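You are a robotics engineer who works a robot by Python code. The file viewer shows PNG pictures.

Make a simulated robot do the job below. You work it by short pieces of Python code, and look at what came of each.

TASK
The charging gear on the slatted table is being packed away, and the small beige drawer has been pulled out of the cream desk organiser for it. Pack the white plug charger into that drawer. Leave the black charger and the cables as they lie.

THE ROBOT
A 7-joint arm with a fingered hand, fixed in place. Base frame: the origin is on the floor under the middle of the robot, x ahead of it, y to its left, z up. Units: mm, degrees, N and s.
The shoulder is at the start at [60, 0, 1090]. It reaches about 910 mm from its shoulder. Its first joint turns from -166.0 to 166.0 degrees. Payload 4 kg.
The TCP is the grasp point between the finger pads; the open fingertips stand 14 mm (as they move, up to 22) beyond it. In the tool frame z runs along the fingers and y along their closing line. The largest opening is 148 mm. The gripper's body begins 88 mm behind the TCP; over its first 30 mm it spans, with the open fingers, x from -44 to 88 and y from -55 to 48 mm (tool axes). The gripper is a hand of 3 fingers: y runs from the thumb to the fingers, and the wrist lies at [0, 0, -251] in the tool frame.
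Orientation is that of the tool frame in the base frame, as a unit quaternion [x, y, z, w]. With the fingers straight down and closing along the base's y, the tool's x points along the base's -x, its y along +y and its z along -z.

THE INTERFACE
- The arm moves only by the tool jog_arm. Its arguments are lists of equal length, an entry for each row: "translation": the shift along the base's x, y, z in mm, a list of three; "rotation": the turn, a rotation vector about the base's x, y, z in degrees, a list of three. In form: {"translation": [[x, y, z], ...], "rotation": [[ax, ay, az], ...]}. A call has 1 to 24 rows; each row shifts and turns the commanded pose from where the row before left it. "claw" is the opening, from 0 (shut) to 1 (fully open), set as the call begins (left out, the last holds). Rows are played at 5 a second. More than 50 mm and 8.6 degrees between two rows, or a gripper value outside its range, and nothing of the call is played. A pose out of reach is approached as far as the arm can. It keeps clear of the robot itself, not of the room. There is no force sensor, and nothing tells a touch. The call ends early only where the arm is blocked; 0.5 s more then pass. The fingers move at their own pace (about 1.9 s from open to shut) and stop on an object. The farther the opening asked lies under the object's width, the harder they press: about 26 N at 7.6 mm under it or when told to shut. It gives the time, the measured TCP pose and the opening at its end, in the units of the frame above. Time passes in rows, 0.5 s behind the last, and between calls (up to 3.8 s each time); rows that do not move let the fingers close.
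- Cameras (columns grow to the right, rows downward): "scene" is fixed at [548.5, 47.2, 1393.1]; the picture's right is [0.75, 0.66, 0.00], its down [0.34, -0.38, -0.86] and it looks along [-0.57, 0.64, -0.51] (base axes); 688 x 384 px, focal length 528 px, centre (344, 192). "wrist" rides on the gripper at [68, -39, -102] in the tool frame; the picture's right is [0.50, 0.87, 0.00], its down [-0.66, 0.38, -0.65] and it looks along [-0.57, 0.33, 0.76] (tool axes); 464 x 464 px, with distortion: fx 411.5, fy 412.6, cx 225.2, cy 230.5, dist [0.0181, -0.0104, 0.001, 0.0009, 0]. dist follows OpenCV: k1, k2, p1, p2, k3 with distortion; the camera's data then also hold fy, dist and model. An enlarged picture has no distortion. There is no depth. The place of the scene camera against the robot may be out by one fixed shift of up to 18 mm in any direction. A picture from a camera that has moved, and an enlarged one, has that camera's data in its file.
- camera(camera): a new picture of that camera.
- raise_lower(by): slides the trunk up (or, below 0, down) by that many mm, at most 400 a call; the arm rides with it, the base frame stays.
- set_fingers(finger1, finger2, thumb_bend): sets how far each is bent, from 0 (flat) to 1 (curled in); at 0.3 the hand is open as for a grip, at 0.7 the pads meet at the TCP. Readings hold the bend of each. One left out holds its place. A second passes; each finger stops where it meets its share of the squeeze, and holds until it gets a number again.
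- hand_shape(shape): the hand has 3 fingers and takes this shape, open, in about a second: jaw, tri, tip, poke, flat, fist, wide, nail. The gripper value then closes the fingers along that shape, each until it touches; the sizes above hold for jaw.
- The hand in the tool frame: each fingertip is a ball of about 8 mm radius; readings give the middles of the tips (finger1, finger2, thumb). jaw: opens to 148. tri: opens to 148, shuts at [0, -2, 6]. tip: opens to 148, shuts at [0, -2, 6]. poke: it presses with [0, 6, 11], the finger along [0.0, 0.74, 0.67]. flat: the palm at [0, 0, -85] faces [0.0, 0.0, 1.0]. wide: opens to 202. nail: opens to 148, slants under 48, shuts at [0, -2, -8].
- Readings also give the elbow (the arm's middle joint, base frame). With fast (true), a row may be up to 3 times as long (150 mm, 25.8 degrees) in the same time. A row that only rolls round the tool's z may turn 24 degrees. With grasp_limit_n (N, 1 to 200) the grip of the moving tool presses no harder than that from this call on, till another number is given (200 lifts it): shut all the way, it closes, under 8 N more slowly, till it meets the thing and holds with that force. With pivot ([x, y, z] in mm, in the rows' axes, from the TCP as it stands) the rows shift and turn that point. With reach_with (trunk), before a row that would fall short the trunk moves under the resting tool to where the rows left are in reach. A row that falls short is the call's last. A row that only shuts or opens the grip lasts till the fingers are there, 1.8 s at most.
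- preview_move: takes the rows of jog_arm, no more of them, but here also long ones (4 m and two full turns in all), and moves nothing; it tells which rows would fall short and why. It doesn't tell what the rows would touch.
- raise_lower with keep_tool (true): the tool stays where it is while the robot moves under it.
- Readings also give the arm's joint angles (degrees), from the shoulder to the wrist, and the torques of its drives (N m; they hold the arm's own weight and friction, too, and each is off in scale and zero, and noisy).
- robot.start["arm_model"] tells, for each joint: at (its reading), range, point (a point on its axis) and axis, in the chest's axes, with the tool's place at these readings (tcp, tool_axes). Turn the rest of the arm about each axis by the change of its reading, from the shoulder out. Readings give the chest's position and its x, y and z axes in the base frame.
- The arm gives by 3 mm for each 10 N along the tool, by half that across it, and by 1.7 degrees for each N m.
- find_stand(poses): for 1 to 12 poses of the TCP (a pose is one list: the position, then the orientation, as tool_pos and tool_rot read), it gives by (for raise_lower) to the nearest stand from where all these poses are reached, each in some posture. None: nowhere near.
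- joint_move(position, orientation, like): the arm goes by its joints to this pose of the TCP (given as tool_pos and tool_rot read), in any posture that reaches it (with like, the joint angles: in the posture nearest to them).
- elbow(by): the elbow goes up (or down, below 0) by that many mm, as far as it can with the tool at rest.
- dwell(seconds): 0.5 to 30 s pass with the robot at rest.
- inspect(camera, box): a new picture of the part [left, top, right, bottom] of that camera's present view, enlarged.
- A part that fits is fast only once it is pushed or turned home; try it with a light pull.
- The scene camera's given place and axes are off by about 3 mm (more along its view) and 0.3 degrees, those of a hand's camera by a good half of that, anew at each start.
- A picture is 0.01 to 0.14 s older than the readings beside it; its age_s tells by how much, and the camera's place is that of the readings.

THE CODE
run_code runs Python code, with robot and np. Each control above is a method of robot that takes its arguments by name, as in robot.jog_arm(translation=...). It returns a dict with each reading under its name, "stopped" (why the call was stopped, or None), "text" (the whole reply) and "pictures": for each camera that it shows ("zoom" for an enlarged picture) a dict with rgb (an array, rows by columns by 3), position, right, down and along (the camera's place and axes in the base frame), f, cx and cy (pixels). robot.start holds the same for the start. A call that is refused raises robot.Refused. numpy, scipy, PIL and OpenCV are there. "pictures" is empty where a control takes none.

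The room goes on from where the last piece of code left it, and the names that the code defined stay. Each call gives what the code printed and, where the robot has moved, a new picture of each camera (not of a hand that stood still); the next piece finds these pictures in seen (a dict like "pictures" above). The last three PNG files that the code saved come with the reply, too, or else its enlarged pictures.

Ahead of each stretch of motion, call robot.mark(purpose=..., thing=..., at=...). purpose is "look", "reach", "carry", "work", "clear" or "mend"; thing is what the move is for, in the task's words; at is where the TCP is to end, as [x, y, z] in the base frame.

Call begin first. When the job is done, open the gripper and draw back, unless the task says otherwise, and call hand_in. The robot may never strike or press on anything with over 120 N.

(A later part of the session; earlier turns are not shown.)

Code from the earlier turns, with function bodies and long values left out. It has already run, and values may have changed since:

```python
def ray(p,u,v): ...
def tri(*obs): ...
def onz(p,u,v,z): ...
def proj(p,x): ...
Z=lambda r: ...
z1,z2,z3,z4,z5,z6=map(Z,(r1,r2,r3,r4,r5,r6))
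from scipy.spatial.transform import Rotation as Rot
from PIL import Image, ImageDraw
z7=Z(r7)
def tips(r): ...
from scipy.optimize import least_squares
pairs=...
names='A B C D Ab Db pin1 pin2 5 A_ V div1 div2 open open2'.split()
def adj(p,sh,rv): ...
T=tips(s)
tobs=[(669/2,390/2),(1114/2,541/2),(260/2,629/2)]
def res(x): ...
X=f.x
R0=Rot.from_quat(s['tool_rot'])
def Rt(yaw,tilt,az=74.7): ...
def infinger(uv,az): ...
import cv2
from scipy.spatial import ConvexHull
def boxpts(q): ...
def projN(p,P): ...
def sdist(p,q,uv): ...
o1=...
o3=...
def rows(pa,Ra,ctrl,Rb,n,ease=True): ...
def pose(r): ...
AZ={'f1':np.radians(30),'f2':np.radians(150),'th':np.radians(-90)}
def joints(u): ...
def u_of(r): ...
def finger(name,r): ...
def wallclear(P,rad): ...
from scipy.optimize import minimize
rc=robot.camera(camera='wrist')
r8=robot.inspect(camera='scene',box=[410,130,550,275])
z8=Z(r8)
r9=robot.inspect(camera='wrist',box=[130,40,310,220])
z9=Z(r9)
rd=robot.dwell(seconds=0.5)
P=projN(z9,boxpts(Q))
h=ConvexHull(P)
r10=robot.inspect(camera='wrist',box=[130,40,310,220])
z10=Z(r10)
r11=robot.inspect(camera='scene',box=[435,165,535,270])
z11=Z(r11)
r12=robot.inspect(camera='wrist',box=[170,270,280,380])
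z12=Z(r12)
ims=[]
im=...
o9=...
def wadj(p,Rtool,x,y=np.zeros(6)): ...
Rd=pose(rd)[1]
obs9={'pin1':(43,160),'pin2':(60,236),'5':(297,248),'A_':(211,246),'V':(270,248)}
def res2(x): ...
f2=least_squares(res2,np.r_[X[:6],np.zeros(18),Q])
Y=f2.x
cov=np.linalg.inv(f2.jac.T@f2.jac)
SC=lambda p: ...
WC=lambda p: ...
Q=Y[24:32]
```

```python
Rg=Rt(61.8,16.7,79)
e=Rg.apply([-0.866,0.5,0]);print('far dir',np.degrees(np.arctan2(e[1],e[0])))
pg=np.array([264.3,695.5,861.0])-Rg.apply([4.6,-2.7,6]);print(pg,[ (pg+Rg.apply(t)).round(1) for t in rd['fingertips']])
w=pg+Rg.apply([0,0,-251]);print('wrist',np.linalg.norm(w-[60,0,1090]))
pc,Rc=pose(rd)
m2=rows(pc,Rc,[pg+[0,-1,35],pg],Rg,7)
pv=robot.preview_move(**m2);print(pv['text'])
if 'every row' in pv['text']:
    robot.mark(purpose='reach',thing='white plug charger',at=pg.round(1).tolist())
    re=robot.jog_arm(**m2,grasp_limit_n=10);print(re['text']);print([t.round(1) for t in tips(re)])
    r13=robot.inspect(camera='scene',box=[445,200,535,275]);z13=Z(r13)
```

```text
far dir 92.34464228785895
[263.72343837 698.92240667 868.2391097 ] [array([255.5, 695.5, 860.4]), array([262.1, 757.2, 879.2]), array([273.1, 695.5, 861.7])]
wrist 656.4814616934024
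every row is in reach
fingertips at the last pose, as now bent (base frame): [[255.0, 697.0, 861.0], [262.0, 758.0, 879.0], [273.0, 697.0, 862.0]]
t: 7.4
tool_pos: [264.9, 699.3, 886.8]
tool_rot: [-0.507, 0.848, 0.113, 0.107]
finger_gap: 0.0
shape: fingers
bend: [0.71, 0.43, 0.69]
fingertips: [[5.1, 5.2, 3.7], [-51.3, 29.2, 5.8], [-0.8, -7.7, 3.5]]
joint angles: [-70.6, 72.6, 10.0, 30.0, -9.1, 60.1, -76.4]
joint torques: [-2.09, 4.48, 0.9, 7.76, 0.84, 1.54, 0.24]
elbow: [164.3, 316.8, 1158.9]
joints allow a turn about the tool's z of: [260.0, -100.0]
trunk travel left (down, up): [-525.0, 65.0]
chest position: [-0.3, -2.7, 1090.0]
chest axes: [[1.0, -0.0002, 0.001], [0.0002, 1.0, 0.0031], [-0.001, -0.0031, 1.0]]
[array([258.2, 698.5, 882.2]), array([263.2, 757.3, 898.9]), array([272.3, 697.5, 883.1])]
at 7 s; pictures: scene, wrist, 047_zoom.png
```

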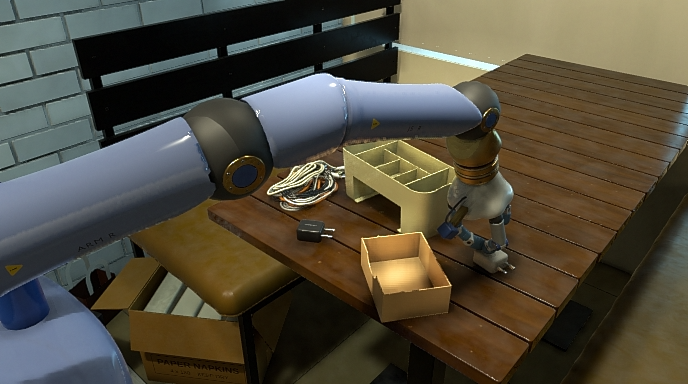

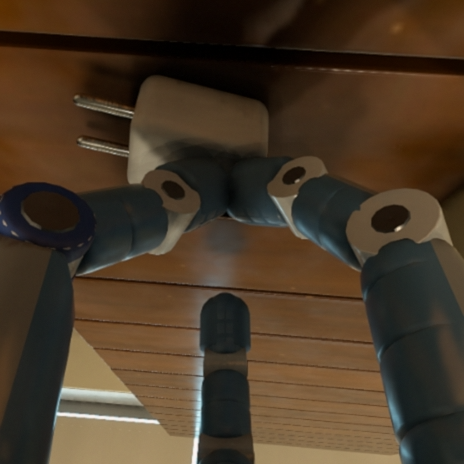

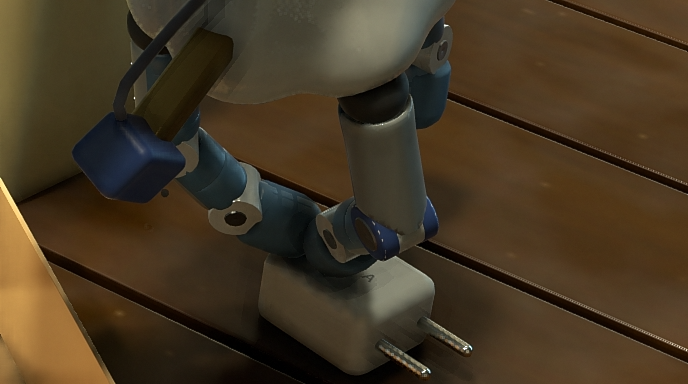

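```python
robot.mark(purpose='mend',thing='white plug charger',at=[264,690,925])
rf=robot.jog_arm(translation=[[0,0,14],[0,0,18],[0,-4,16],[0,-5,9]],rotation=[[0,0,0]]*4);print(rf['text']);print([t.round(1) for t in tips(rf)])
r14=robot.inspect(camera='scene',box=[450,225,540,290]);z14=Z(r14)
r15=robot.inspect(camera='wrist',box=[70,0,290,220]);z15=Z(r15)
```

```text
t: 8.5
tool_pos: [263.6, 691.2, 926.5]
tool_rot: [-0.508, 0.848, 0.111, 0.1]
finger_gap: 5.2
shape: fingers
bend: [0.69, 0.43, 0.69]
fingertips: [[9.2, 5.1, 5.9], [-51.3, 29.2, 5.8], [-0.4, -12.6, 6.8]]
joint angles: [-69.8, 66.2, 10.6, 35.5, -8.8, 61.6, -76.2]
joint torques: [0.86, -21.15, 0.98, -5.92, 0.14, -0.25, 0.08]
elbow: [164.7, 305.8, 1191.3]
joints allow a turn about the tool's z of: [260.0, -100.0]
trunk travel left (down, up): [-525.0, 65.0]
chest position: [0.5, 1.1, 1090.2]
chest axes: [[1.0, 0.0, 0.0], [0.0, 1.0, -0.0002], [0.0, 0.0002, 1.0]]
[array([255.2, 687.5, 918.7]), array([261.9, 749.4, 938. ]), array([275.3, 687.7, 919. ])]
at 9 s; pictures: scene, wrist, 050_zoom.png, 051_zoom.png
```

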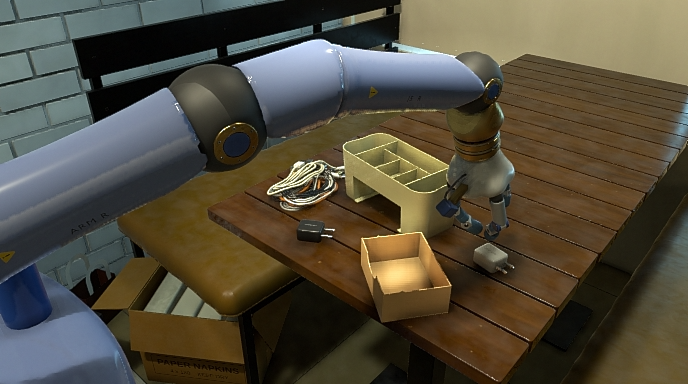

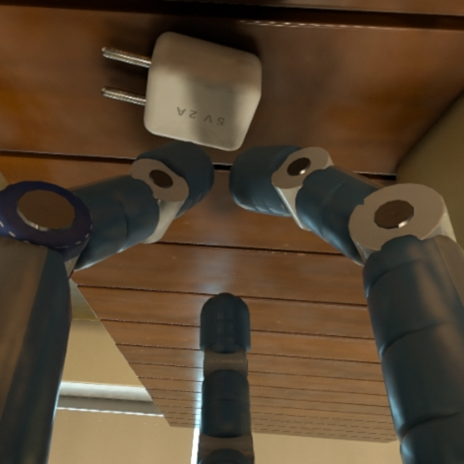

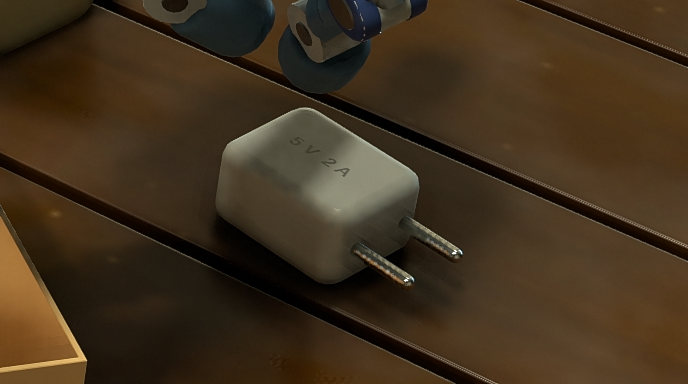

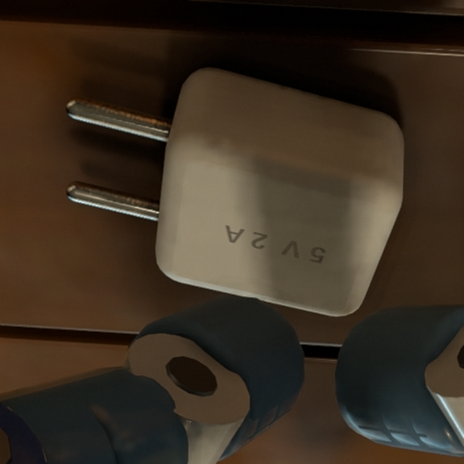

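```python
Rf=pose(rf)[1];W=lambda p,r:wadj(p,pose(r)[1],Y[6:12])
o14=np.array([(303,108),(288,112),(260,126),(228,143),(222,156),(217,200),(222,216),(270,251),(315,281),(332,284),(345,279),(418,200),(417,177),(408,167),(360,137),(320,112)])
o15=np.array([(210,68),(192,73),(182,88),(166,150),(157,245),(159,266),(172,279),(250,298),(335,316),(355,311),(366,294),(401,205),(404,140),(398,120),(383,111),(300,89)])
def full(x):return np.r_[x[0],x[1],Q[2],x[2],Q[4:]]
fq=least_squares(lambda x:np.r_[sdist(SC(z14),full(x),o14),sdist(W(z15,rf),full(x),o15)],[275,700,-10]);Q2=full(fq.x);print(Q2.round(1),fq.fun.round(1))
for p,o in ((SC(z14),o14),(W(z15,rf),o15)):
    print(least_squares(lambda x:sdist(p,full(x),o),[275,700,-10]).x.round(1))
for n,a,b in [('pin1',(409,281),(73,108)),('pin2',(457,255),(74,191)),('5',(297,142),(318,255)),('A',(345,172),(233,235))]:
    print(n,tri((SC(z14),*a),(W(z15,rf),*b)))
r16=robot.inspect(camera='scene',box=[340,215,470,335])
```

```text
[279.9 702.  849.6 -12.4  43.3  36.2  26.2   6.1] [ 0.8  2.6  3.2  3.6  2.   0.5 -1.2 -0.2 -0.3 -2.6 -2.5 -1.9 -1.1  0.4
  0.7  1.  -0.8  0.6  0.5  1.   0.3  1.3  0.1  0.1 -0.2 -1.  -2.7 -2.4
 -2.4 -0.   0.3  0.5]
[279.2 702.4 -13.4]
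[280.1 701.9 -12.2]
pin1 (array([315.5, 683.1, 864.6]), [0.0, 0.0])
pin2 (array([319.7, 701.7, 864.1]), [0.1, 0.1])
5 (array([271.3, 702.7, 876.1]), [0.2, 0.2])
A (array([287.1, 699.5, 875.9]), [0.1, 0.1])
at 9 s; pictures: 053_zoom.png
```

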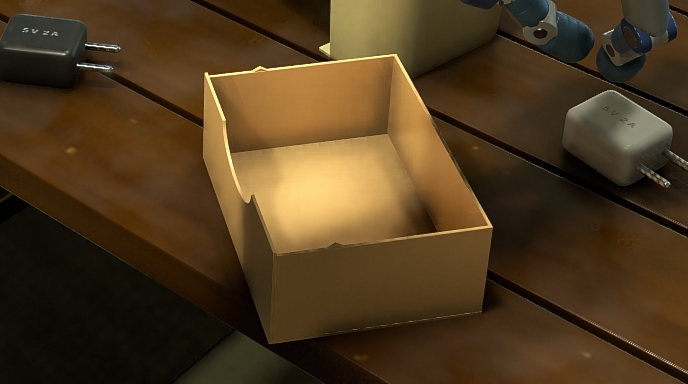

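```python
cc=np.array([280.0,701.5]);yw=-12.4
ex=np.array([np.cos(np.radians(yw)),np.sin(np.radians(yw))]);ey=np.array([-ex[1],ex[0]])
Rg=Rt(60+yw,12.3,76)
ft=np.array(rf['fingertips']);nm=(ft[0]+ft[2])/2
near=np.r_[cc+1.0*ex-(18.1+9.5+2.5)*ey,861.3]
pg=near-Rg.apply(nm);print(pg,[ (pg+Rg.apply(t)).round(1) for t in ft],[(((pg+Rg.apply(t))[:2]-cc)@np.c_[ex,ey]).round(1) for t in ft])
w=pg+Rg.apply([0,0,-251]);print('wrist',np.linalg.norm(w-[60,0,1090]))
pc,Rc=pose(rf)
pm=pg+[0,-1,32]
m3=rows(pc,Rc,[pm+[0,0,18],pm],Rg,5);m4=rows(pm,Rg,[pg],Rg,4)
pv=robot.preview_move(translation=m3['translation']+m4['translation'],rotation=m3['rotation']+m4['rotation']);print(pv['text'])
if 'every row' in pv['text']:
    robot.mark(purpose='reach',thing='white plug charger',at=pg.round(1).tolist())
    rg=robot.jog_arm(**m3);print(rg['text']);print([t.round(1) for t in tips(rg)])
    r17=robot.inspect(camera='scene',box=[450,225,540,290]);z17=Z(r17)
    r18=robot.inspect(camera='wrist',box=[110,60,330,280]);z18=Z(r18)
    ims=[]
    for p in (SC(z17),W(z18,rg)):
        im=p['rgb'].copy();P=projN(p,boxpts(Q2));h=ConvexHull(P);cv2.polylines(im,[P[h.vertices].round().astype(np.int32)],True,(255,0,0),1);ims.append(cv2.copyMakeBorder(im,0,464-im.shape[0],0,0,0))
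    Image.fromarray(np.hstack(ims)).save('fit.png')
```

```text
[274.35220585 676.22677568 868.70872268] [array([264.7, 674.2, 861.7]), array([287.4, 733.7, 875.6]), array([284.3, 669.6, 860.9])] [array([ -9.1, -29.9]), array([ 0.3, 33. ]), array([ 11.1, -30.3])]
wrist 656.4663490924901
every row is in reach
fingertips at the last pose, as now bent (base frame): [[265.0, 674.0, 861.0], [287.0, 733.0, 874.0], [284.0, 669.0, 859.0]]
t: 9.8
tool_pos: [275.3, 675.2, 899.9]
tool_rot: [-0.403, 0.909, 0.084, 0.065]
finger_gap: 5.2
shape: fingers
bend: [0.69, 0.43, 0.69]
fingertips: [[9.2, 5.1, 5.9], [-51.3, 29.2, 5.8], [-0.4, -12.6, 6.8]]
joint angles: [-70.0, 71.2, 8.2, 28.8, -7.3, 68.2, -63.9]
joint torques: [0.72, -22.59, 0.71, -5.46, 0.08, -0.34, 0.07]
elbow: [166.6, 311.9, 1164.1]
joints allow a turn about the tool's z of: [240.0, -110.0]
trunk travel left (down, up): [-525.0, 65.0]
chest position: [0.6, 1.0, 1090.3]
chest axes: [[1.0, 0.0, -0.0001], [0.0, 1.0, -0.0002], [0.0001, 0.0002, 1.0]]
[array([265.7, 673.1, 892.9]), array([288.1, 732.7, 906.7]), array([285.3, 668.6, 892.1])]
at 10 s; pictures: scene, wrist, fit.png
```

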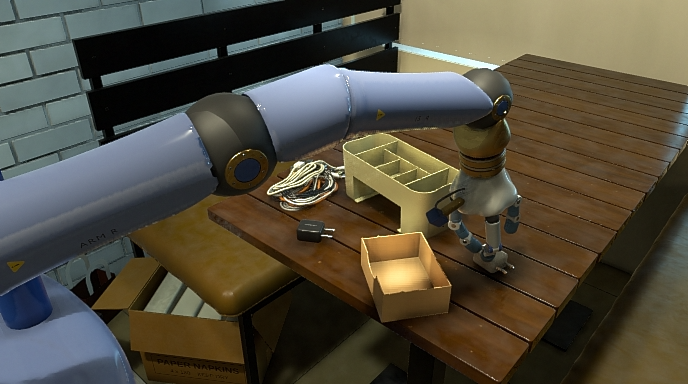

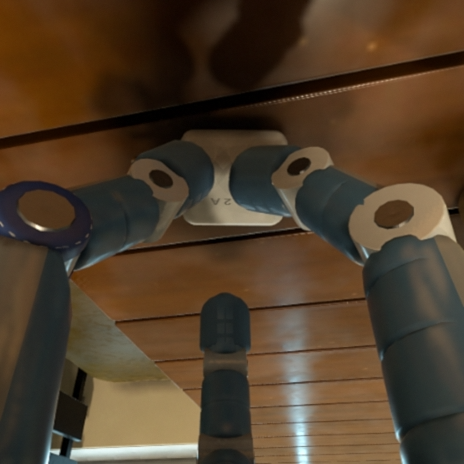

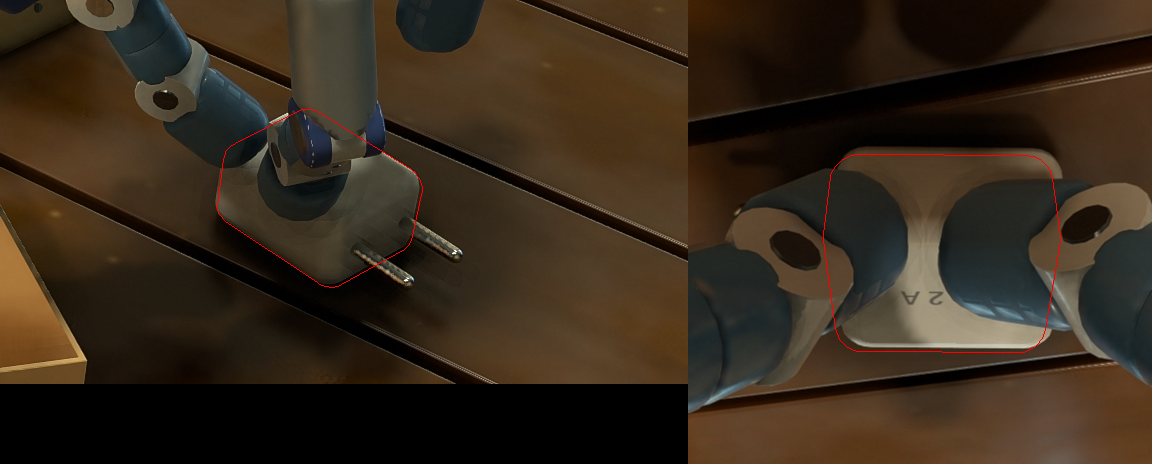

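```python
pc,Rc=pose(rg)
m4=rows(pc,Rc,[pg+[0,-0.7,0.4]],Rc,4)
rh=robot.jog_arm(**m4);print(rh['text']);print([t.round(1) for t in tips(rh)])
r19=robot.inspect(camera='scene',box=[450,225,540,290]);z19=Z(r19)
```

```text
t: 11.0
tool_pos: [274.8, 674.1, 869.4]
tool_rot: [-0.399, 0.911, 0.083, 0.065]
finger_gap: 5.2
shape: fingers
bend: [0.69, 0.43, 0.69]
fingertips: [[9.2, 5.1, 5.9], [-51.3, 29.2, 5.8], [-0.4, -12.6, 6.8]]
joint angles: [-70.0, 73.2, 8.0, 30.3, -7.5, 64.7, -63.3]
joint torques: [0.78, -21.67, 0.6, -5.58, 0.04, -0.25, 0.05]
elbow: [167.7, 311.6, 1155.3]
joints allow a turn about the tool's z of: [240.0, -110.0]
trunk travel left (down, up): [-525.0, 65.0]
chest position: [0.5, 1.1, 1090.3]
chest axes: [[1.0, 0.0, 0.0], [0.0, 1.0, -0.0003], [0.0, 0.0003, 1.0]]
[array([265.2, 672.1, 862.4]), array([288.1, 731.5, 876.1]), array([284.7, 667.4, 861.6])]
at 11 s; pictures: scene, wrist, 060_zoom.png
```

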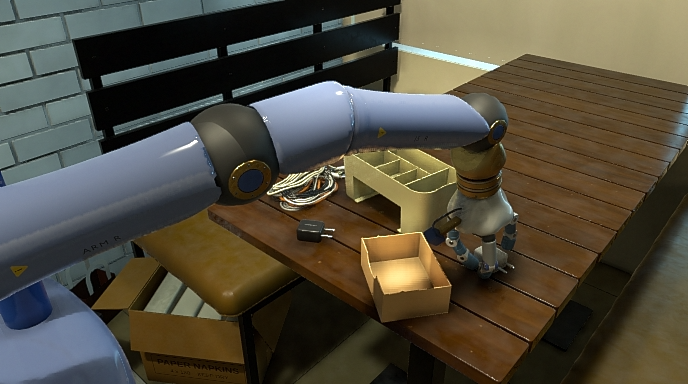

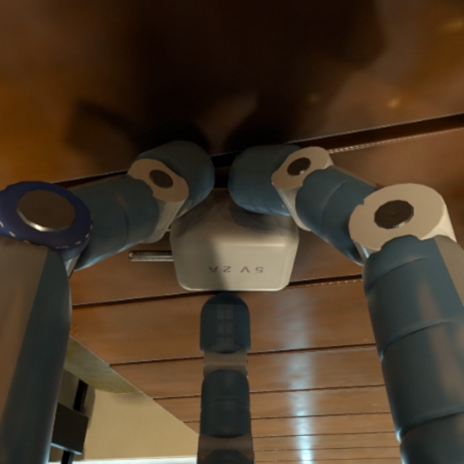

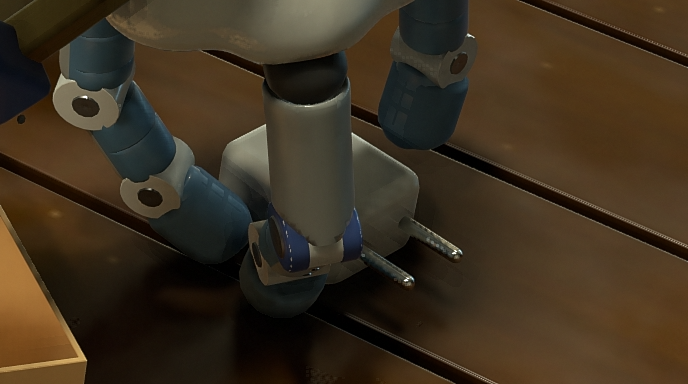

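```python
ri=robot.set_fingers(finger2=0.7);print(ri['text']);print([t.round(1) for t in tips(ri)])
r20=robot.inspect(camera='scene',box=[450,225,540,290]);z20=Z(r20)
r21=robot.inspect(camera='wrist',box=[120,120,330,330]);z21=Z(r21)
```

```text
t: 12.2
tool_pos: [274.6, 674.1, 869.5]
tool_rot: [-0.4, 0.91, 0.083, 0.065]
finger_gap: 5.2
shape: fingers
bend: [0.69, 0.49, 0.69]
fingertips: [[9.2, 5.1, 5.9], [-39.5, 22.2, 10.3], [-0.4, -12.6, 6.8]]
joint angles: [-70.0, 73.2, 8.0, 30.3, -7.5, 64.7, -63.3]
joint torques: [0.71, -21.78, 0.93, -5.09, 0.06, -0.18, 0.08]
elbow: [167.7, 311.6, 1155.3]
trunk travel left (down, up): [-525.0, 65.0]
chest position: [0.5, 1.1, 1090.3]
chest axes: [[1.0, 0.0, 0.0], [0.0, 1.0, -0.0002], [0.0, 0.0002, 1.0]]
[array([265. , 672.1, 862.5]), array([285.2, 719.3, 868.9]), array([284.5, 667.4, 861.7])]
at 12 s; pictures: scene, wrist, 063_zoom.png, 064_zoom.png
```

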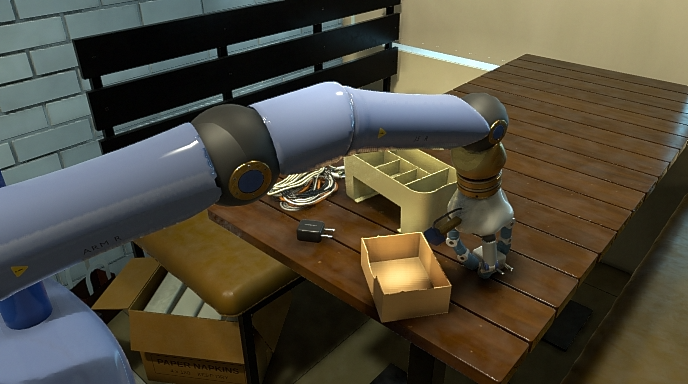

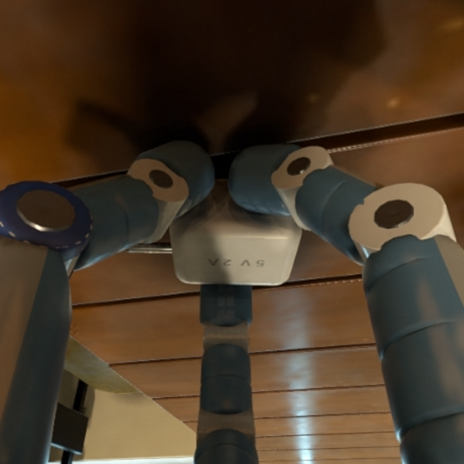

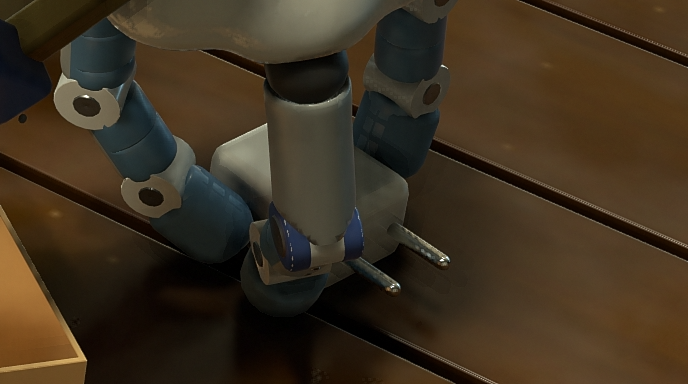

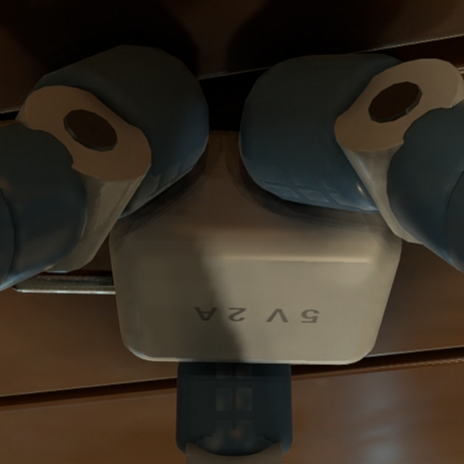

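```python
pi_,Ri=pose(ri)
wp=robot.camera(camera='wrist')['pictures']['wrist']
def und(p,u,v):
    K=np.array([[p['f'],0,p['cx']],[0,p['fy'],p['cy']],[0,0,1]]);x=cv2.undistortPoints(np.array([[[u,v]]],float),K,np.array(p['dist']),P=K);return x[0,0]
for n,a,b in [('knuckle',(87,104),(394,213)),('distal',(149,197),(298,166))]:
    P,e=tri((SC(z20),*a),(W(wp,ri),*und(wp,*b)));t=Ri.inv().apply(P-pi_)
    print(n,P,e,'r,side,z',round(t@[.866,.5,0],1),round(t@[.5,-.866,0],1),t[2].round(1))
for n,a,b in [('pin1',(395,288),(22,285))]:
    print(n,tri((SC(z20),*a),(W(z21,ri),*b)))
print(onz(SC(z20),395,288,863.9),onz(SC(z20),445,262,863.9),onz(SC(z14),409,281,863.9),onz(SC(z14),457,255,863.9))
robot.mark(purpose='carry',thing='white plug charger',at=[205,565,868])
rj=robot.jog_arm(translation=[[0,0,5],[0,-1,10],[0,-2,15],[0,-3,18],[0,-3,14],[0,-1,6]],rotation=[[0,0,0]]*6);print(rj['text']);print([t.round(1) for t in tips(rj)])
r22=robot.inspect(camera='scene',box=[440,190,530,265]);z22=Z(r22)
r23=robot.inspect(camera='wrist',box=[120,120,330,330]);z23=Z(r23)
```

```text
knuckle [236.3 648.8 900.8] [0.2, 0.2] r,side,z 40.3 6.4 -37.7
distal [252.8 658.3 874. ] [0.2, 0.2] r,side,z 24.8 7.3 -8.7
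pin1 (array([312.7, 684.6, 866.7]), [5.7, 5.7])
[313.8 679.  863.9] [318.6 697.3 863.9] [315.2 684.  863.9] [319.7 702.  863.9]
t: 13.9
tool_pos: [272.9, 665.2, 937.1]
tool_rot: [-0.4, 0.911, 0.083, 0.064]
finger_gap: 5.9
shape: fingers
bend: [0.69, 0.5, 0.69]
fingertips: [[9.2, 5.1, 5.9], [-38.8, 21.7, 10.9], [0.4, -13.4, 8.4]]
joint angles: [-69.5, 65.6, 8.5, 33.6, -7.4, 69.0, -63.3]
joint torques: [0.76, -20.97, 0.69, -6.12, 0.1, -0.21, 0.06]
elbow: [168.4, 303.0, 1192.5]
joints allow a turn about the tool's z of: [250.0, -110.0]
trunk travel left (down, up): [-525.0, 65.0]
chest position: [0.5, 1.0, 1090.3]
chest axes: [[1.0, 0.0, 0.0], [0.0, 1.0, -0.0002], [0.0, 0.0002, 1.0]]
[array([263.2, 663.2, 930.2]), array([283.5, 709.7, 935.7]), array([283. , 657.7, 927.5])]
at 14 s; pictures: scene, wrist, 068_zoom.png, 069_zoom.png
```

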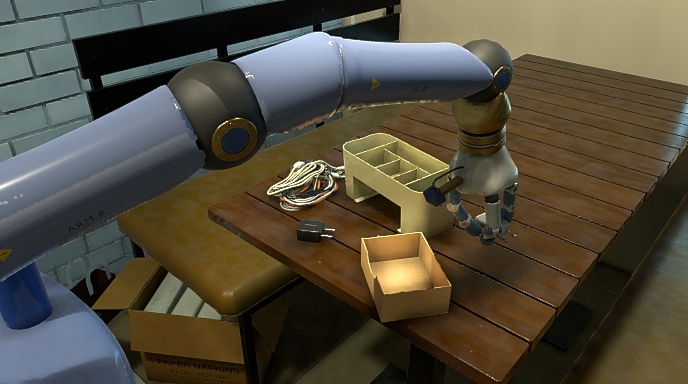

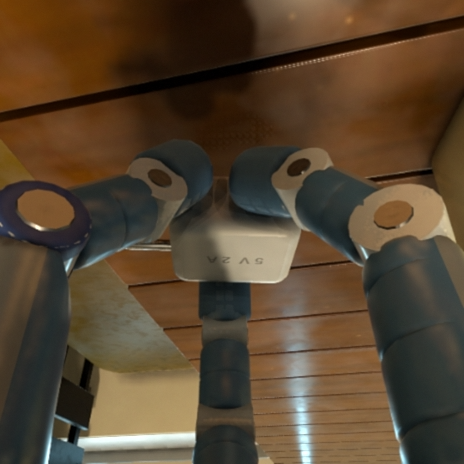

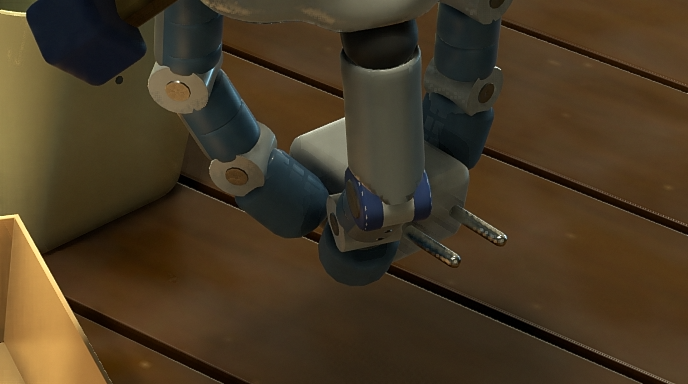

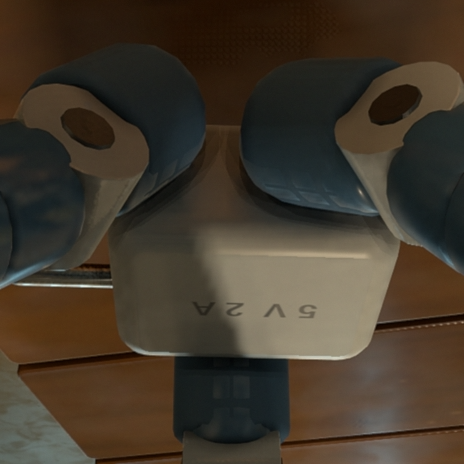

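```python
pj,Rj=pose(rj)
B0=boxpts([0,0,-12.8,0,43.3,36.2,25.6,6.0])
feat={'pin1':[39.3,-9.5,0.3],'pin2':[39.3,9.5,0.3],'5':[-8.9,0,12.6],'A':[7.3,-0.2,12.6]}
s22=SC(z22);w23=W(z23,rj)
o23=np.array([(112,255),(115,310),(122,340),(135,354),(200,357),(340,360),(360,353),(372,335),(398,252),(222,125)])
o22=np.array([(291,150),(298,137),(340,120),(468,174),(467,200),(412,261)])
def sd(p,P,uv):
    h=ConvexHull(projN(p,P));return (np.c_[uv,np.ones(len(uv))]@h.equations.T).max(1)
def rs3(x):
    R=Rot.from_rotvec(np.radians(x[3:6]));P=R.apply(B0)+x[:3];F={k:R.apply(v)+x[:3] for k,v in feat.items()}
    sh=x[6:8]
    return np.r_[sd(w23,P,o23)/1.5,sd(s22,P,o22+sh)/1.5,(proj(s22,F['pin1'])-[455,261]-sh)/1.5,(proj(s22,F['pin2'])-[502,240]-sh)/1.5,(proj(w23,F['5'])-[306,311])/2,(proj(w23,F['A'])-[202,309])/2,sh/4]
f3=least_squares(rs3,[277,688,931,0,0,-13,0,0]);print(f3.x.round(1),f3.fun.round(1))
Rch=Rot.from_rotvec(np.radians(f3.x[3:6]));pch=f3.x[:3]
print('charger euler zyx',Rch.as_euler('ZYX',degrees=True).round(1),'tips in charger frame',[Rch.inv().apply(t-pch).round(1) for t in tips(rj)])
ims=[]
for p in (s22,w23):
    im=p['rgb'].copy();P=projN(p,Rch.apply(B0)+pch);h=ConvexHull(P);cv2.polylines(im,[P[h.vertices].round().astype(np.int32)],True,(255,0,0),1);ims.append(cv2.copyMakeBorder(im,0,464-im.shape[0],0,0,0))
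Image.fromarray(np.hstack(ims)).save('fit.png')
r24=robot.inspect(camera='scene',box=[340,215,470,335]);z24=Z(r24)
print('drawer picture change',np.abs(cv2.phaseCorrelate(cv2.cvtColor(z24['rgb'][40:360,190:500],cv2.COLOR_RGB2GRAY).astype(np.float32),cv2.cvtColor(z2['rgb'][40:360,190:500],cv2.COLOR_RGB2GRAY).astype(np.float32))[0]))
```

```text
[ 2.772e+02  6.873e+02  9.301e+02  1.300e+00 -9.000e-01 -1.590e+01
 -3.000e+00 -1.100e+00] [-0.7  0.1 -0.4  1.  -0.4 -0.2  0.3  0.4  0.4  0.2 -0.6  1.5  0.7 -0.6
  0.1  3.4  0.2  1.2  0.2  0.1  1.1  0.5  0.7 -0.1 -0.7 -0.3]
charger euler zyx [-15.9  -0.7   1.4] tips in charger frame [array([ -6.8, -26.9,   0.8]), array([ 0. , 23.5,  5. ]), array([ 13.6, -26.9,  -2.1])]
drawer picture change [0.06693283 0.01235684]
at 14 s; pictures: fit.png
```

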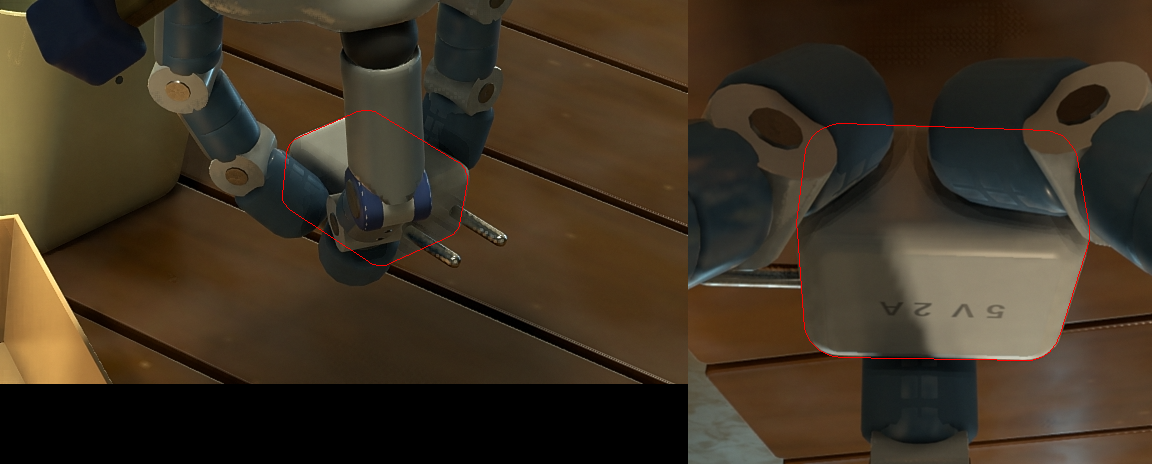

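```python
DC=np.array([[126.8,566.6],[185.2,642.5],[288.9,563.0],[230.7,486.3]]);dc=DC.mean(0)
ul=(DC[2]+DC[3]-DC[0]-DC[1])/2;DL=np.linalg.norm(ul);ul/=DL;us_=np.array([-ul[1],ul[0]]);DW=(DC[1]+DC[2]-DC[0]-DC[3])@us_/2
print(dc,DL,DW)
def fsurf(name,J):
    a=AZ[name];er=np.array([np.cos(a),np.sin(a),0]);es=np.array([-np.sin(a),np.cos(a),0]);ez=np.array([0,0,1.])
    J=[er*r+ez*z for r,z in J];P=[];Rr=[]
    for (A,B),rad in zip(zip(J[:-1],J[1:]),(9,8.5,10.3)):
        for q in np.linspace(A,B,12):P.append(q);Rr.append(rad)
    for c,rad in ((J[1],9.5),(J[2],8.5)):
        for t in np.linspace(0,2*np.pi,16,endpoint=False):
            for sgn in(-1,1):P.append(c+rad*(er*np.cos(t)+ez*np.sin(t))+sgn*8*es);Rr.append(0)
    return np.array(P),np.array(Rr)
parts=[fsurf('f1',[(35,-89),(40.3,-37.7),(24.8,-8.7),(10.5,5.9)]),fsurf('th',[(35,-89),(41.5,-37.9),(26.5,-8),(13.4,8.4)]),
       fsurf('f2',[(35,-89),(56,-42.5),(52,-9),(44.5,10.9)]),fsurf('f2',[(35,-89),(61,-45),(60,-12),(53,8)])]
HP=np.vstack([p for p,_ in parts]);HR=np.concatenate([r for _,r in parts])
Hc=Rch.inv().apply(Rj.apply(HP)+pj-pch)   # hand in charger frame
Cc=np.vstack([B0[::3],[40.5,-9.5,0],[40.5,9.5,0]]);CR=np.r_[np.zeros(len(Cc)-2),2,2]
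FLOOR=852.5
def place(yaw,back,xy):
    R=Rot.from_rotvec([0,0,np.radians(yaw)])*Rot.from_rotvec([np.radians(-back),0,0])
    z=FLOOR-R.apply(B0)[:,2].min();return R,np.r_[xy,z]
def clr(yaw,back,xy):
    R,c=place(yaw,back,xy);return min(wallclear(R.apply(Hc)+c,HR).min(),wallclear(R.apply(Cc)+c,CR).min())
for back in (0,5,9,13):
    out=[]
    for yaw in list(range(-70,81,10))+[52]:
        o=min((minimize(lambda x:-clr(yaw,back,x),dc+d,method='Nelder-Mead',options=dict(xatol=.3,fatol=.1)) for d in ([0,0],[-12,8],[10,10])),key=lambda o:o.fun)
        out.append((yaw,round(-o.fun,1),o.x.round().astype(int).tolist()))
    print(back,[(a,float(b),c) for a,b,c in out])
```

```text
[207.9 564.6] 130.99026681398888 96.0232413135045
0 [(-70, -10.5, [221, 574]), (-60, -10.4, [222, 571]), (-50, -9.0, [225, 565]), (-40, -6.4, [216, 568]), (-30, -8.9, [196, 587]), (-20, -10.1, [221, 571]), (-10, -9.8, [218, 575]), (0, -7.9, [204, 587]), (10, -6.5, [203, 587]), (20, -5.5, [197, 586]), (30, -3.4, [201, 578]), (40, -0.9, [203, 573]), (50, 0.8, [198, 569]), (60, 1.2, [193, 563]), (70, 2.6, [187, 557]), (80, -0.8, [186, 557]), (52, 0.8, [199, 567])]
5 [(-70, -7.8, [221, 568]), (-60, -7.9, [216, 570]), (-50, -6.7, [229, 556]), (-40, -4.3, [216, 562]), (-30, -4.8, [200, 576]), (-20, -5.6, [216, 565]), (-10, -5.3, [216, 568]), (0, -3.9, [212, 574]), (10, -2.2, [200, 583]), (20, -2.1, [200, 580]), (30, -0.7, [202, 574]), (40, 1.8, [205, 568]), (50, 3.3, [199, 567]), (60, 3.7, [197, 560]), (70, 4.8, [189, 558]), (80, 1.4, [194, 556]), (52, 3.3, [203, 563])]
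9 [(-70, -5.3, [233, 554]), (-60, -5.2, [222, 559]), (-50, -4.3, [225, 554]), (-40, -2.2, [208, 564]), (-30, -3.8, [201, 571]), (-20, -4.6, [198, 576]), (-10, -4.3, [205, 573]), (0, -2.6, [207, 574]), (10, -0.3, [204, 578]), (20, -0.4, [208, 571]), (30, 0.7, [212, 564]), (40, 3.0, [211, 562]), (50, 6.2, [204, 564]), (60, 6.6, [203, 556]), (70, 6.8, [197, 555]), (80, 2.5, [195, 557]), (52, 6.2, [206, 560])]
13 [(-70, -4.2, [221, 560]), (-60, -4.3, [212, 564]), (-50, -3.4, [214, 559]), (-40, -1.3, [200, 566]), (-30, -2.8, [199, 570]), (-20, -3.6, [210, 563]), (-10, -3.2, [215, 562]), (0, -1.5, [215, 565]), (10, 1.4, [206, 574]), (20, 1.1, [215, 564]), (30, 2.0, [213, 562]), (40, 4.0, [205, 565]), (50, 7.2, [208, 559]), (60, 8.6, [206, 555]), (70, 8.0, [200, 554]), (80, 3.6, [203, 554]), (52, 7.9, [206, 561])]
at 14 s; pictures: none, as the robot has not moved
```

```python
yaw,back=55,9.5
def obj(x):
    R,c=place(yaw,back,x);v=np.r_[wallclear(R.apply(Hc)+c,HR),wallclear(R.apply(Cc)+c,CR)];return np.log(np.exp(-v/1.5).sum())
o=minimize(obj,dc,method='Nelder-Mead');xy=o.x;print(xy,clr(yaw,back,xy))
Rp,cp=place(yaw,back,xy)
Rplace=Rp*Rch.inv()*Rj;pplace=cp+(Rp*Rch.inv()).apply(pj-pch)
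print(pplace,Rplace.apply([0,0,1]),[(pplace+Rplace.apply(t)).round(1) for t in rj['fingertips']])
ph=pplace+[0,0,62]
m5=rows(pj,Rj,[pj+[-15,-30,18],ph+[0,0,25],ph],Rplace,13);m6=rows(ph,Rplace,[pplace],Rplace,6)
print(np.linalg.norm(m5['rotation'],axis=1).max())
pv=robot.preview_move(translation=m5['translation']+m6['translation'],rotation=m5['rotation']+m6['rotation']);print(pv['text'])
if 'every row' in pv['text']:
    robot.mark(purpose='carry',thing='white plug charger',at=pplace.round(1).tolist())
    rk=robot.jog_arm(**m5);print(rk['text'])
    r25=robot.inspect(camera='scene',box=[335,190,475,330]);z25=Z(r25)
```

```text
[203.573244   559.92007871] 6.4797665442286485
[221.64621274 549.7144928  878.2614499 ] [-0.02730516 -0.00495314 -0.99961487] [array([221.3, 539.2, 872.4]), array([183.9, 573.7, 868.3]), array([233.4, 555.6, 869.5])]
7.553960749169935
every row is in reach
fingertips at the last pose, as now bent (base frame): [[222.0, 540.0, 872.0], [184.0, 573.0, 868.0], [234.0, 557.0, 870.0]]
t: 16.8
tool_pos: [222.2, 548.7, 939.8]
tool_rot: [0.857, -0.515, -0.011, 0.009]
finger_gap: 5.9
shape: fingers
bend: [0.69, 0.5, 0.69]
fingertips: [[8.1, 5.3, 6.1], [-37.0, 20.9, 11.5], [0.4, -13.4, 8.4]]
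joint angles: [-61.8, 47.6, 19.8, 69.5, -14.4, 66.0, -126.5]
joint torques: [0.24, -18.68, 1.81, -4.97, 0.07, -0.02, 0.15]
elbow: [177.5, 244.2, 1291.6]
joints allow a turn about the tool's z of: [330.0, -60.0]
trunk travel left (down, up): [-525.0, 65.0]
chest position: [0.3, 0.1, 1091.1]
chest axes: [[1.0, 0.0, 0.0001], [0.0, 1.0, -0.0002], [-0.0001, 0.0002, 1.0]]
at 17 s; pictures: scene, wrist, 074_zoom.png
```

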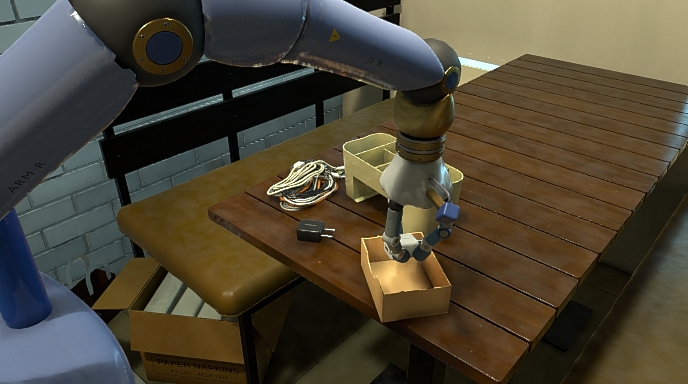

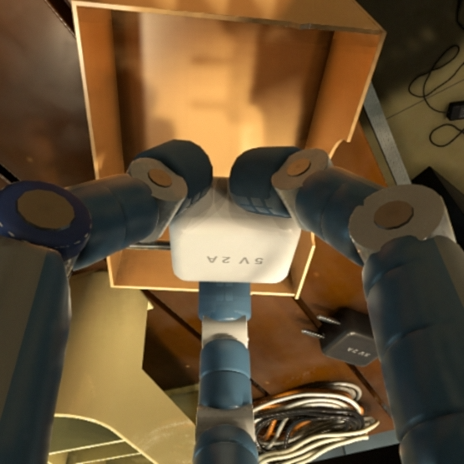

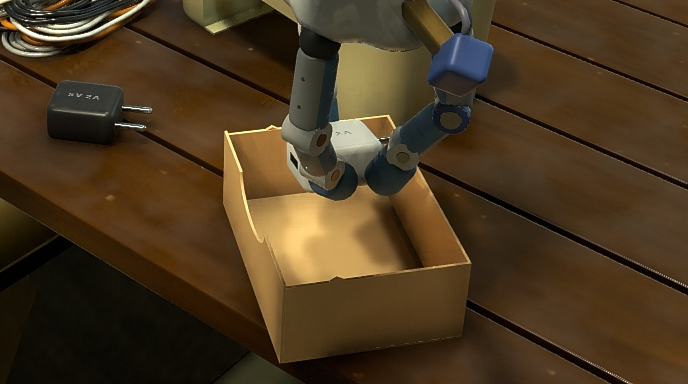

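```python
wk=W(seen['wrist'],rk)
for n,a,b in [('A',(225,132),(296,295)),('B',None,(109,286)),('C',(471,263),(72,2)),('D',(285,286),(385,33))]:
    print(n,onz(wk,*und(wk,*b),901.3), tri((SC(z25),*a),(wk,*und(wk,*b))) if a else '')
print('floor',onz(wk,*und(wk,110,10),852.5),onz(wk,*und(wk,334,31),852.5))
im=cv2.resize(cv2.undistort(wk['rgb'],np.array([[wk['f'],0,wk['cx']],[0,wk['fy'],wk['cy']],[0,0,1]]),np.array(wk['dist'])),None,fx=2,fy=2,interpolation=cv2.INTER_CUBIC)
cv2.polylines(im,[(projN(wk,np.c_[DC,[901.3]*4])*2).round().astype(np.int32)],True,(0,255,0),1)
pk,Rk=pose(rk)
P=projN(wk,Rk.apply(Rj.inv().apply(Rch.apply(B0)+pch-pj))+pk)*2;h=ConvexHull(P);cv2.polylines(im,[P[h.vertices].round().astype(np.int32)],True,(255,0,0),1)
Image.fromarray(im).save('fit.png')
print('pose error',pk-ph,np.degrees((Rk*Rplace.inv()).as_rotvec()))
```

```text
A [124.6 564.7 901.3] (array([128.5, 563.4, 904.2]), [0.3, 0.3])
B [183.6 641.9 901.3] 
C [286.6 562.2 901.3] (array([287.4, 563.7, 899.2]), [1.1, 1.1])
D [227.6 485.  901.3] (array([230.2, 485.7, 903.6]), [1.4, 1.4])
floor [274.8 570.1 852.5] [217.9 494.9 852.5]
pose error [ 0.55378726 -1.0144928  -0.4614499 ] [ 0.0461559   0.04665381 -0.10620906]
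at 17 s; pictures: fit.png
```

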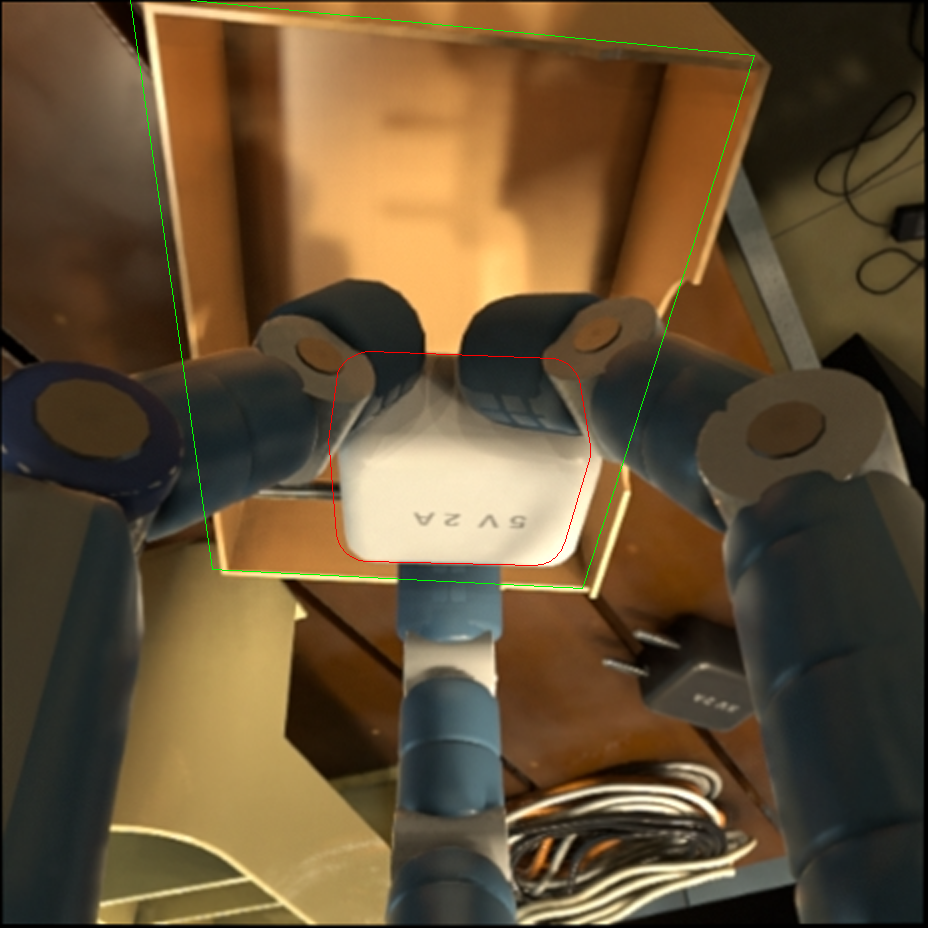

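```python
tgt=pplace+[-1.7,-0.8,0.3]
d=tgt-pk;print(d)
fr=np.array([.12,.22,.25,.2,.12,.06,.03]);fx=np.array([.5,.5,0,0,0,0,0])
rl=robot.jog_arm(translation=[[d[0]*b,d[1]*b,d[2]*a] for a,b in zip(fr,fx)],rotation=[[0,0,0]]*7);print(rl['text'])
r26=robot.inspect(camera='scene',box=[340,215,470,335]);z26=Z(r26)
r27=robot.inspect(camera='wrist',box=[90,90,360,360]);z27=Z(r27)
```

```text
[ -2.25378726   0.2144928  -61.2385501 ]
t: 18.4
tool_pos: [219.5, 548.4, 877.8]
tool_rot: [0.857, -0.515, -0.011, 0.008]
finger_gap: 5.9
shape: fingers
bend: [0.69, 0.5, 0.69]
fingertips: [[8.1, 5.3, 6.1], [-37.0, 20.9, 11.5], [0.4, -13.4, 8.4]]
joint angles: [-62.2, 52.3, 19.2, 72.2, -16.1, 58.8, -125.2]
joint torques: [1.04, -19.2, 2.02, -4.6, 0.2, -0.05, 0.1]
elbow: [183.0, 260.7, 1269.9]
joints allow a turn about the tool's z of: [340.0, -60.0]
trunk travel left (down, up): [-525.0, 65.0]
chest position: [0.4, 0.1, 1091.1]
chest axes: [[1.0, 0.0, 0.0], [0.0, 1.0, -0.0002], [0.0, 0.0002, 1.0]]
at 18 s; pictures: scene, wrist, 077_zoom.png, 078_zoom.png
```

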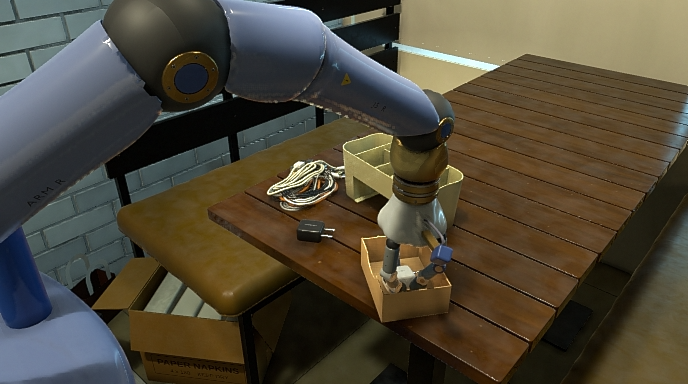

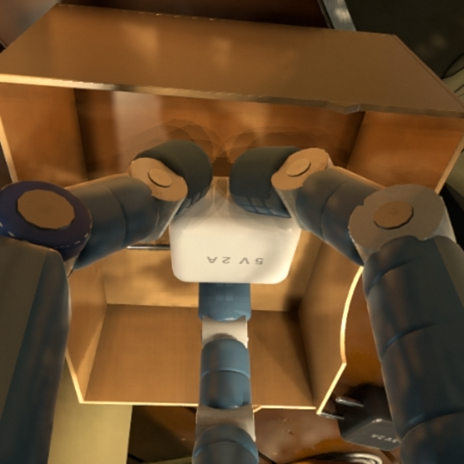

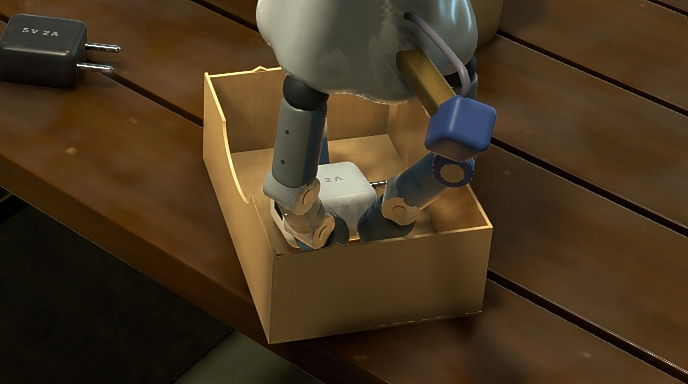

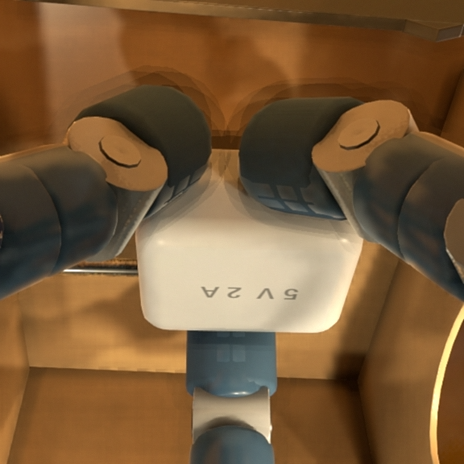

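```python
wl=W(seen['wrist'],rl);w27=W(z27,rl);pl,Rl=pose(rl)
print('B floor',tri((SC(z2),388,134),(w27,28,366)),'B rim',tri((SC(z2),396,55),(wl,*und(wl,81,403))),'A rim',tri((SC(z2),206,74),(wl,*und(wl,319,413))))
for z in (850,852.5,855): print(z,[((onz(w27,*uv,z)[:2]-dc)@np.c_[ul,us_]).round(1) for uv in ((28,366),(358,377))])
print('rim',[((onz(wl,*und(wl,*uv),901.3)[:2]-dc)@np.c_[ul,us_]).round(1) for uv in ((81,403),(317,408))])
P=Rl.apply(Rj.inv().apply(Rch.apply(B0)+pch-pj))+pl;print('charger underside',P[:,2].min())
```

```text
B floor (array([190.9, 632.5, 860.5]), [0.7, 0.7]) B rim (array([190.1, 634.1, 906.5]), [0.2, 0.2]) A rim (array([128.8, 564. , 904.4]), [0.6, 0.6])
850 [array([-69.6,  47.1]), array([-67.7, -49.5])]
852.5 [array([-66.3,  46.4]), array([-64.4, -48.5])]
855 [array([-63.1,  45.6]), array([-61.2, -47.4])]
rim [array([-67.4,  46.8]), array([-66. , -49.2])]
charger underside 852.0440724724149
at 18 s; pictures: none, as the robot has not moved
```

```python
robot.mark(purpose='clear',thing='white plug charger',at=[222,546,950])
rm=robot.set_fingers(finger2=0.44);print(rm['fingertips'],rm['tool_pos'])
r28=robot.inspect(camera='wrist',box=[90,90,360,360])
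if np.hypot(*rm['fingertips'][1][:2])>50:
    a=np.r_[ul,0]
    tr=[(2.5*a+[0,0,1]).tolist(),(1.0*a+[0,0,6]).tolist(),[0,0,13],[0,0,19],[0,0,20],[0,0,13]]
    rn=robot.jog_arm(translation=tr,rotation=[[0,0,0]]*6);print(rn['text'])
    r29=robot.inspect(camera='scene',box=[340,215,470,335])
```

```text
[[8.5, 5.2, 6.1], [-51.1, 28.1, 8.1], [-0.4, -13.0, 8.5]] [219.3, 548.4, 877.7]
t: 21.2
tool_pos: [223.6, 548.5, 950.9]
tool_rot: [0.857, -0.515, -0.011, 0.008]
finger_gap: 5.0
shape: fingers
bend: [0.69, 0.44, 0.69]
fingertips: [[8.5, 5.2, 6.1], [-47.2, 28.1, 6.0], [-0.4, -13.0, 8.5]]
joint angles: [-61.0, 46.8, 21.1, 69.3, -14.9, 67.3, -126.2]
joint torques: [0.54, -17.62, 1.78, -5.81, 0.05, 0.07, 0.11]
elbow: [177.3, 243.0, 1297.1]
joints allow a turn about the tool's z of: [330.0, -60.0]
trunk travel left (down, up): [-525.0, 65.0]
chest position: [0.4, 0.1, 1091.1]
chest axes: [[1.0, 0.0, 0.0], [0.0, 1.0, -0.0001], [0.0, 0.0001, 1.0]]
at 21 s; pictures: scene, wrist, 081_zoom.png, 083_zoom.png
```

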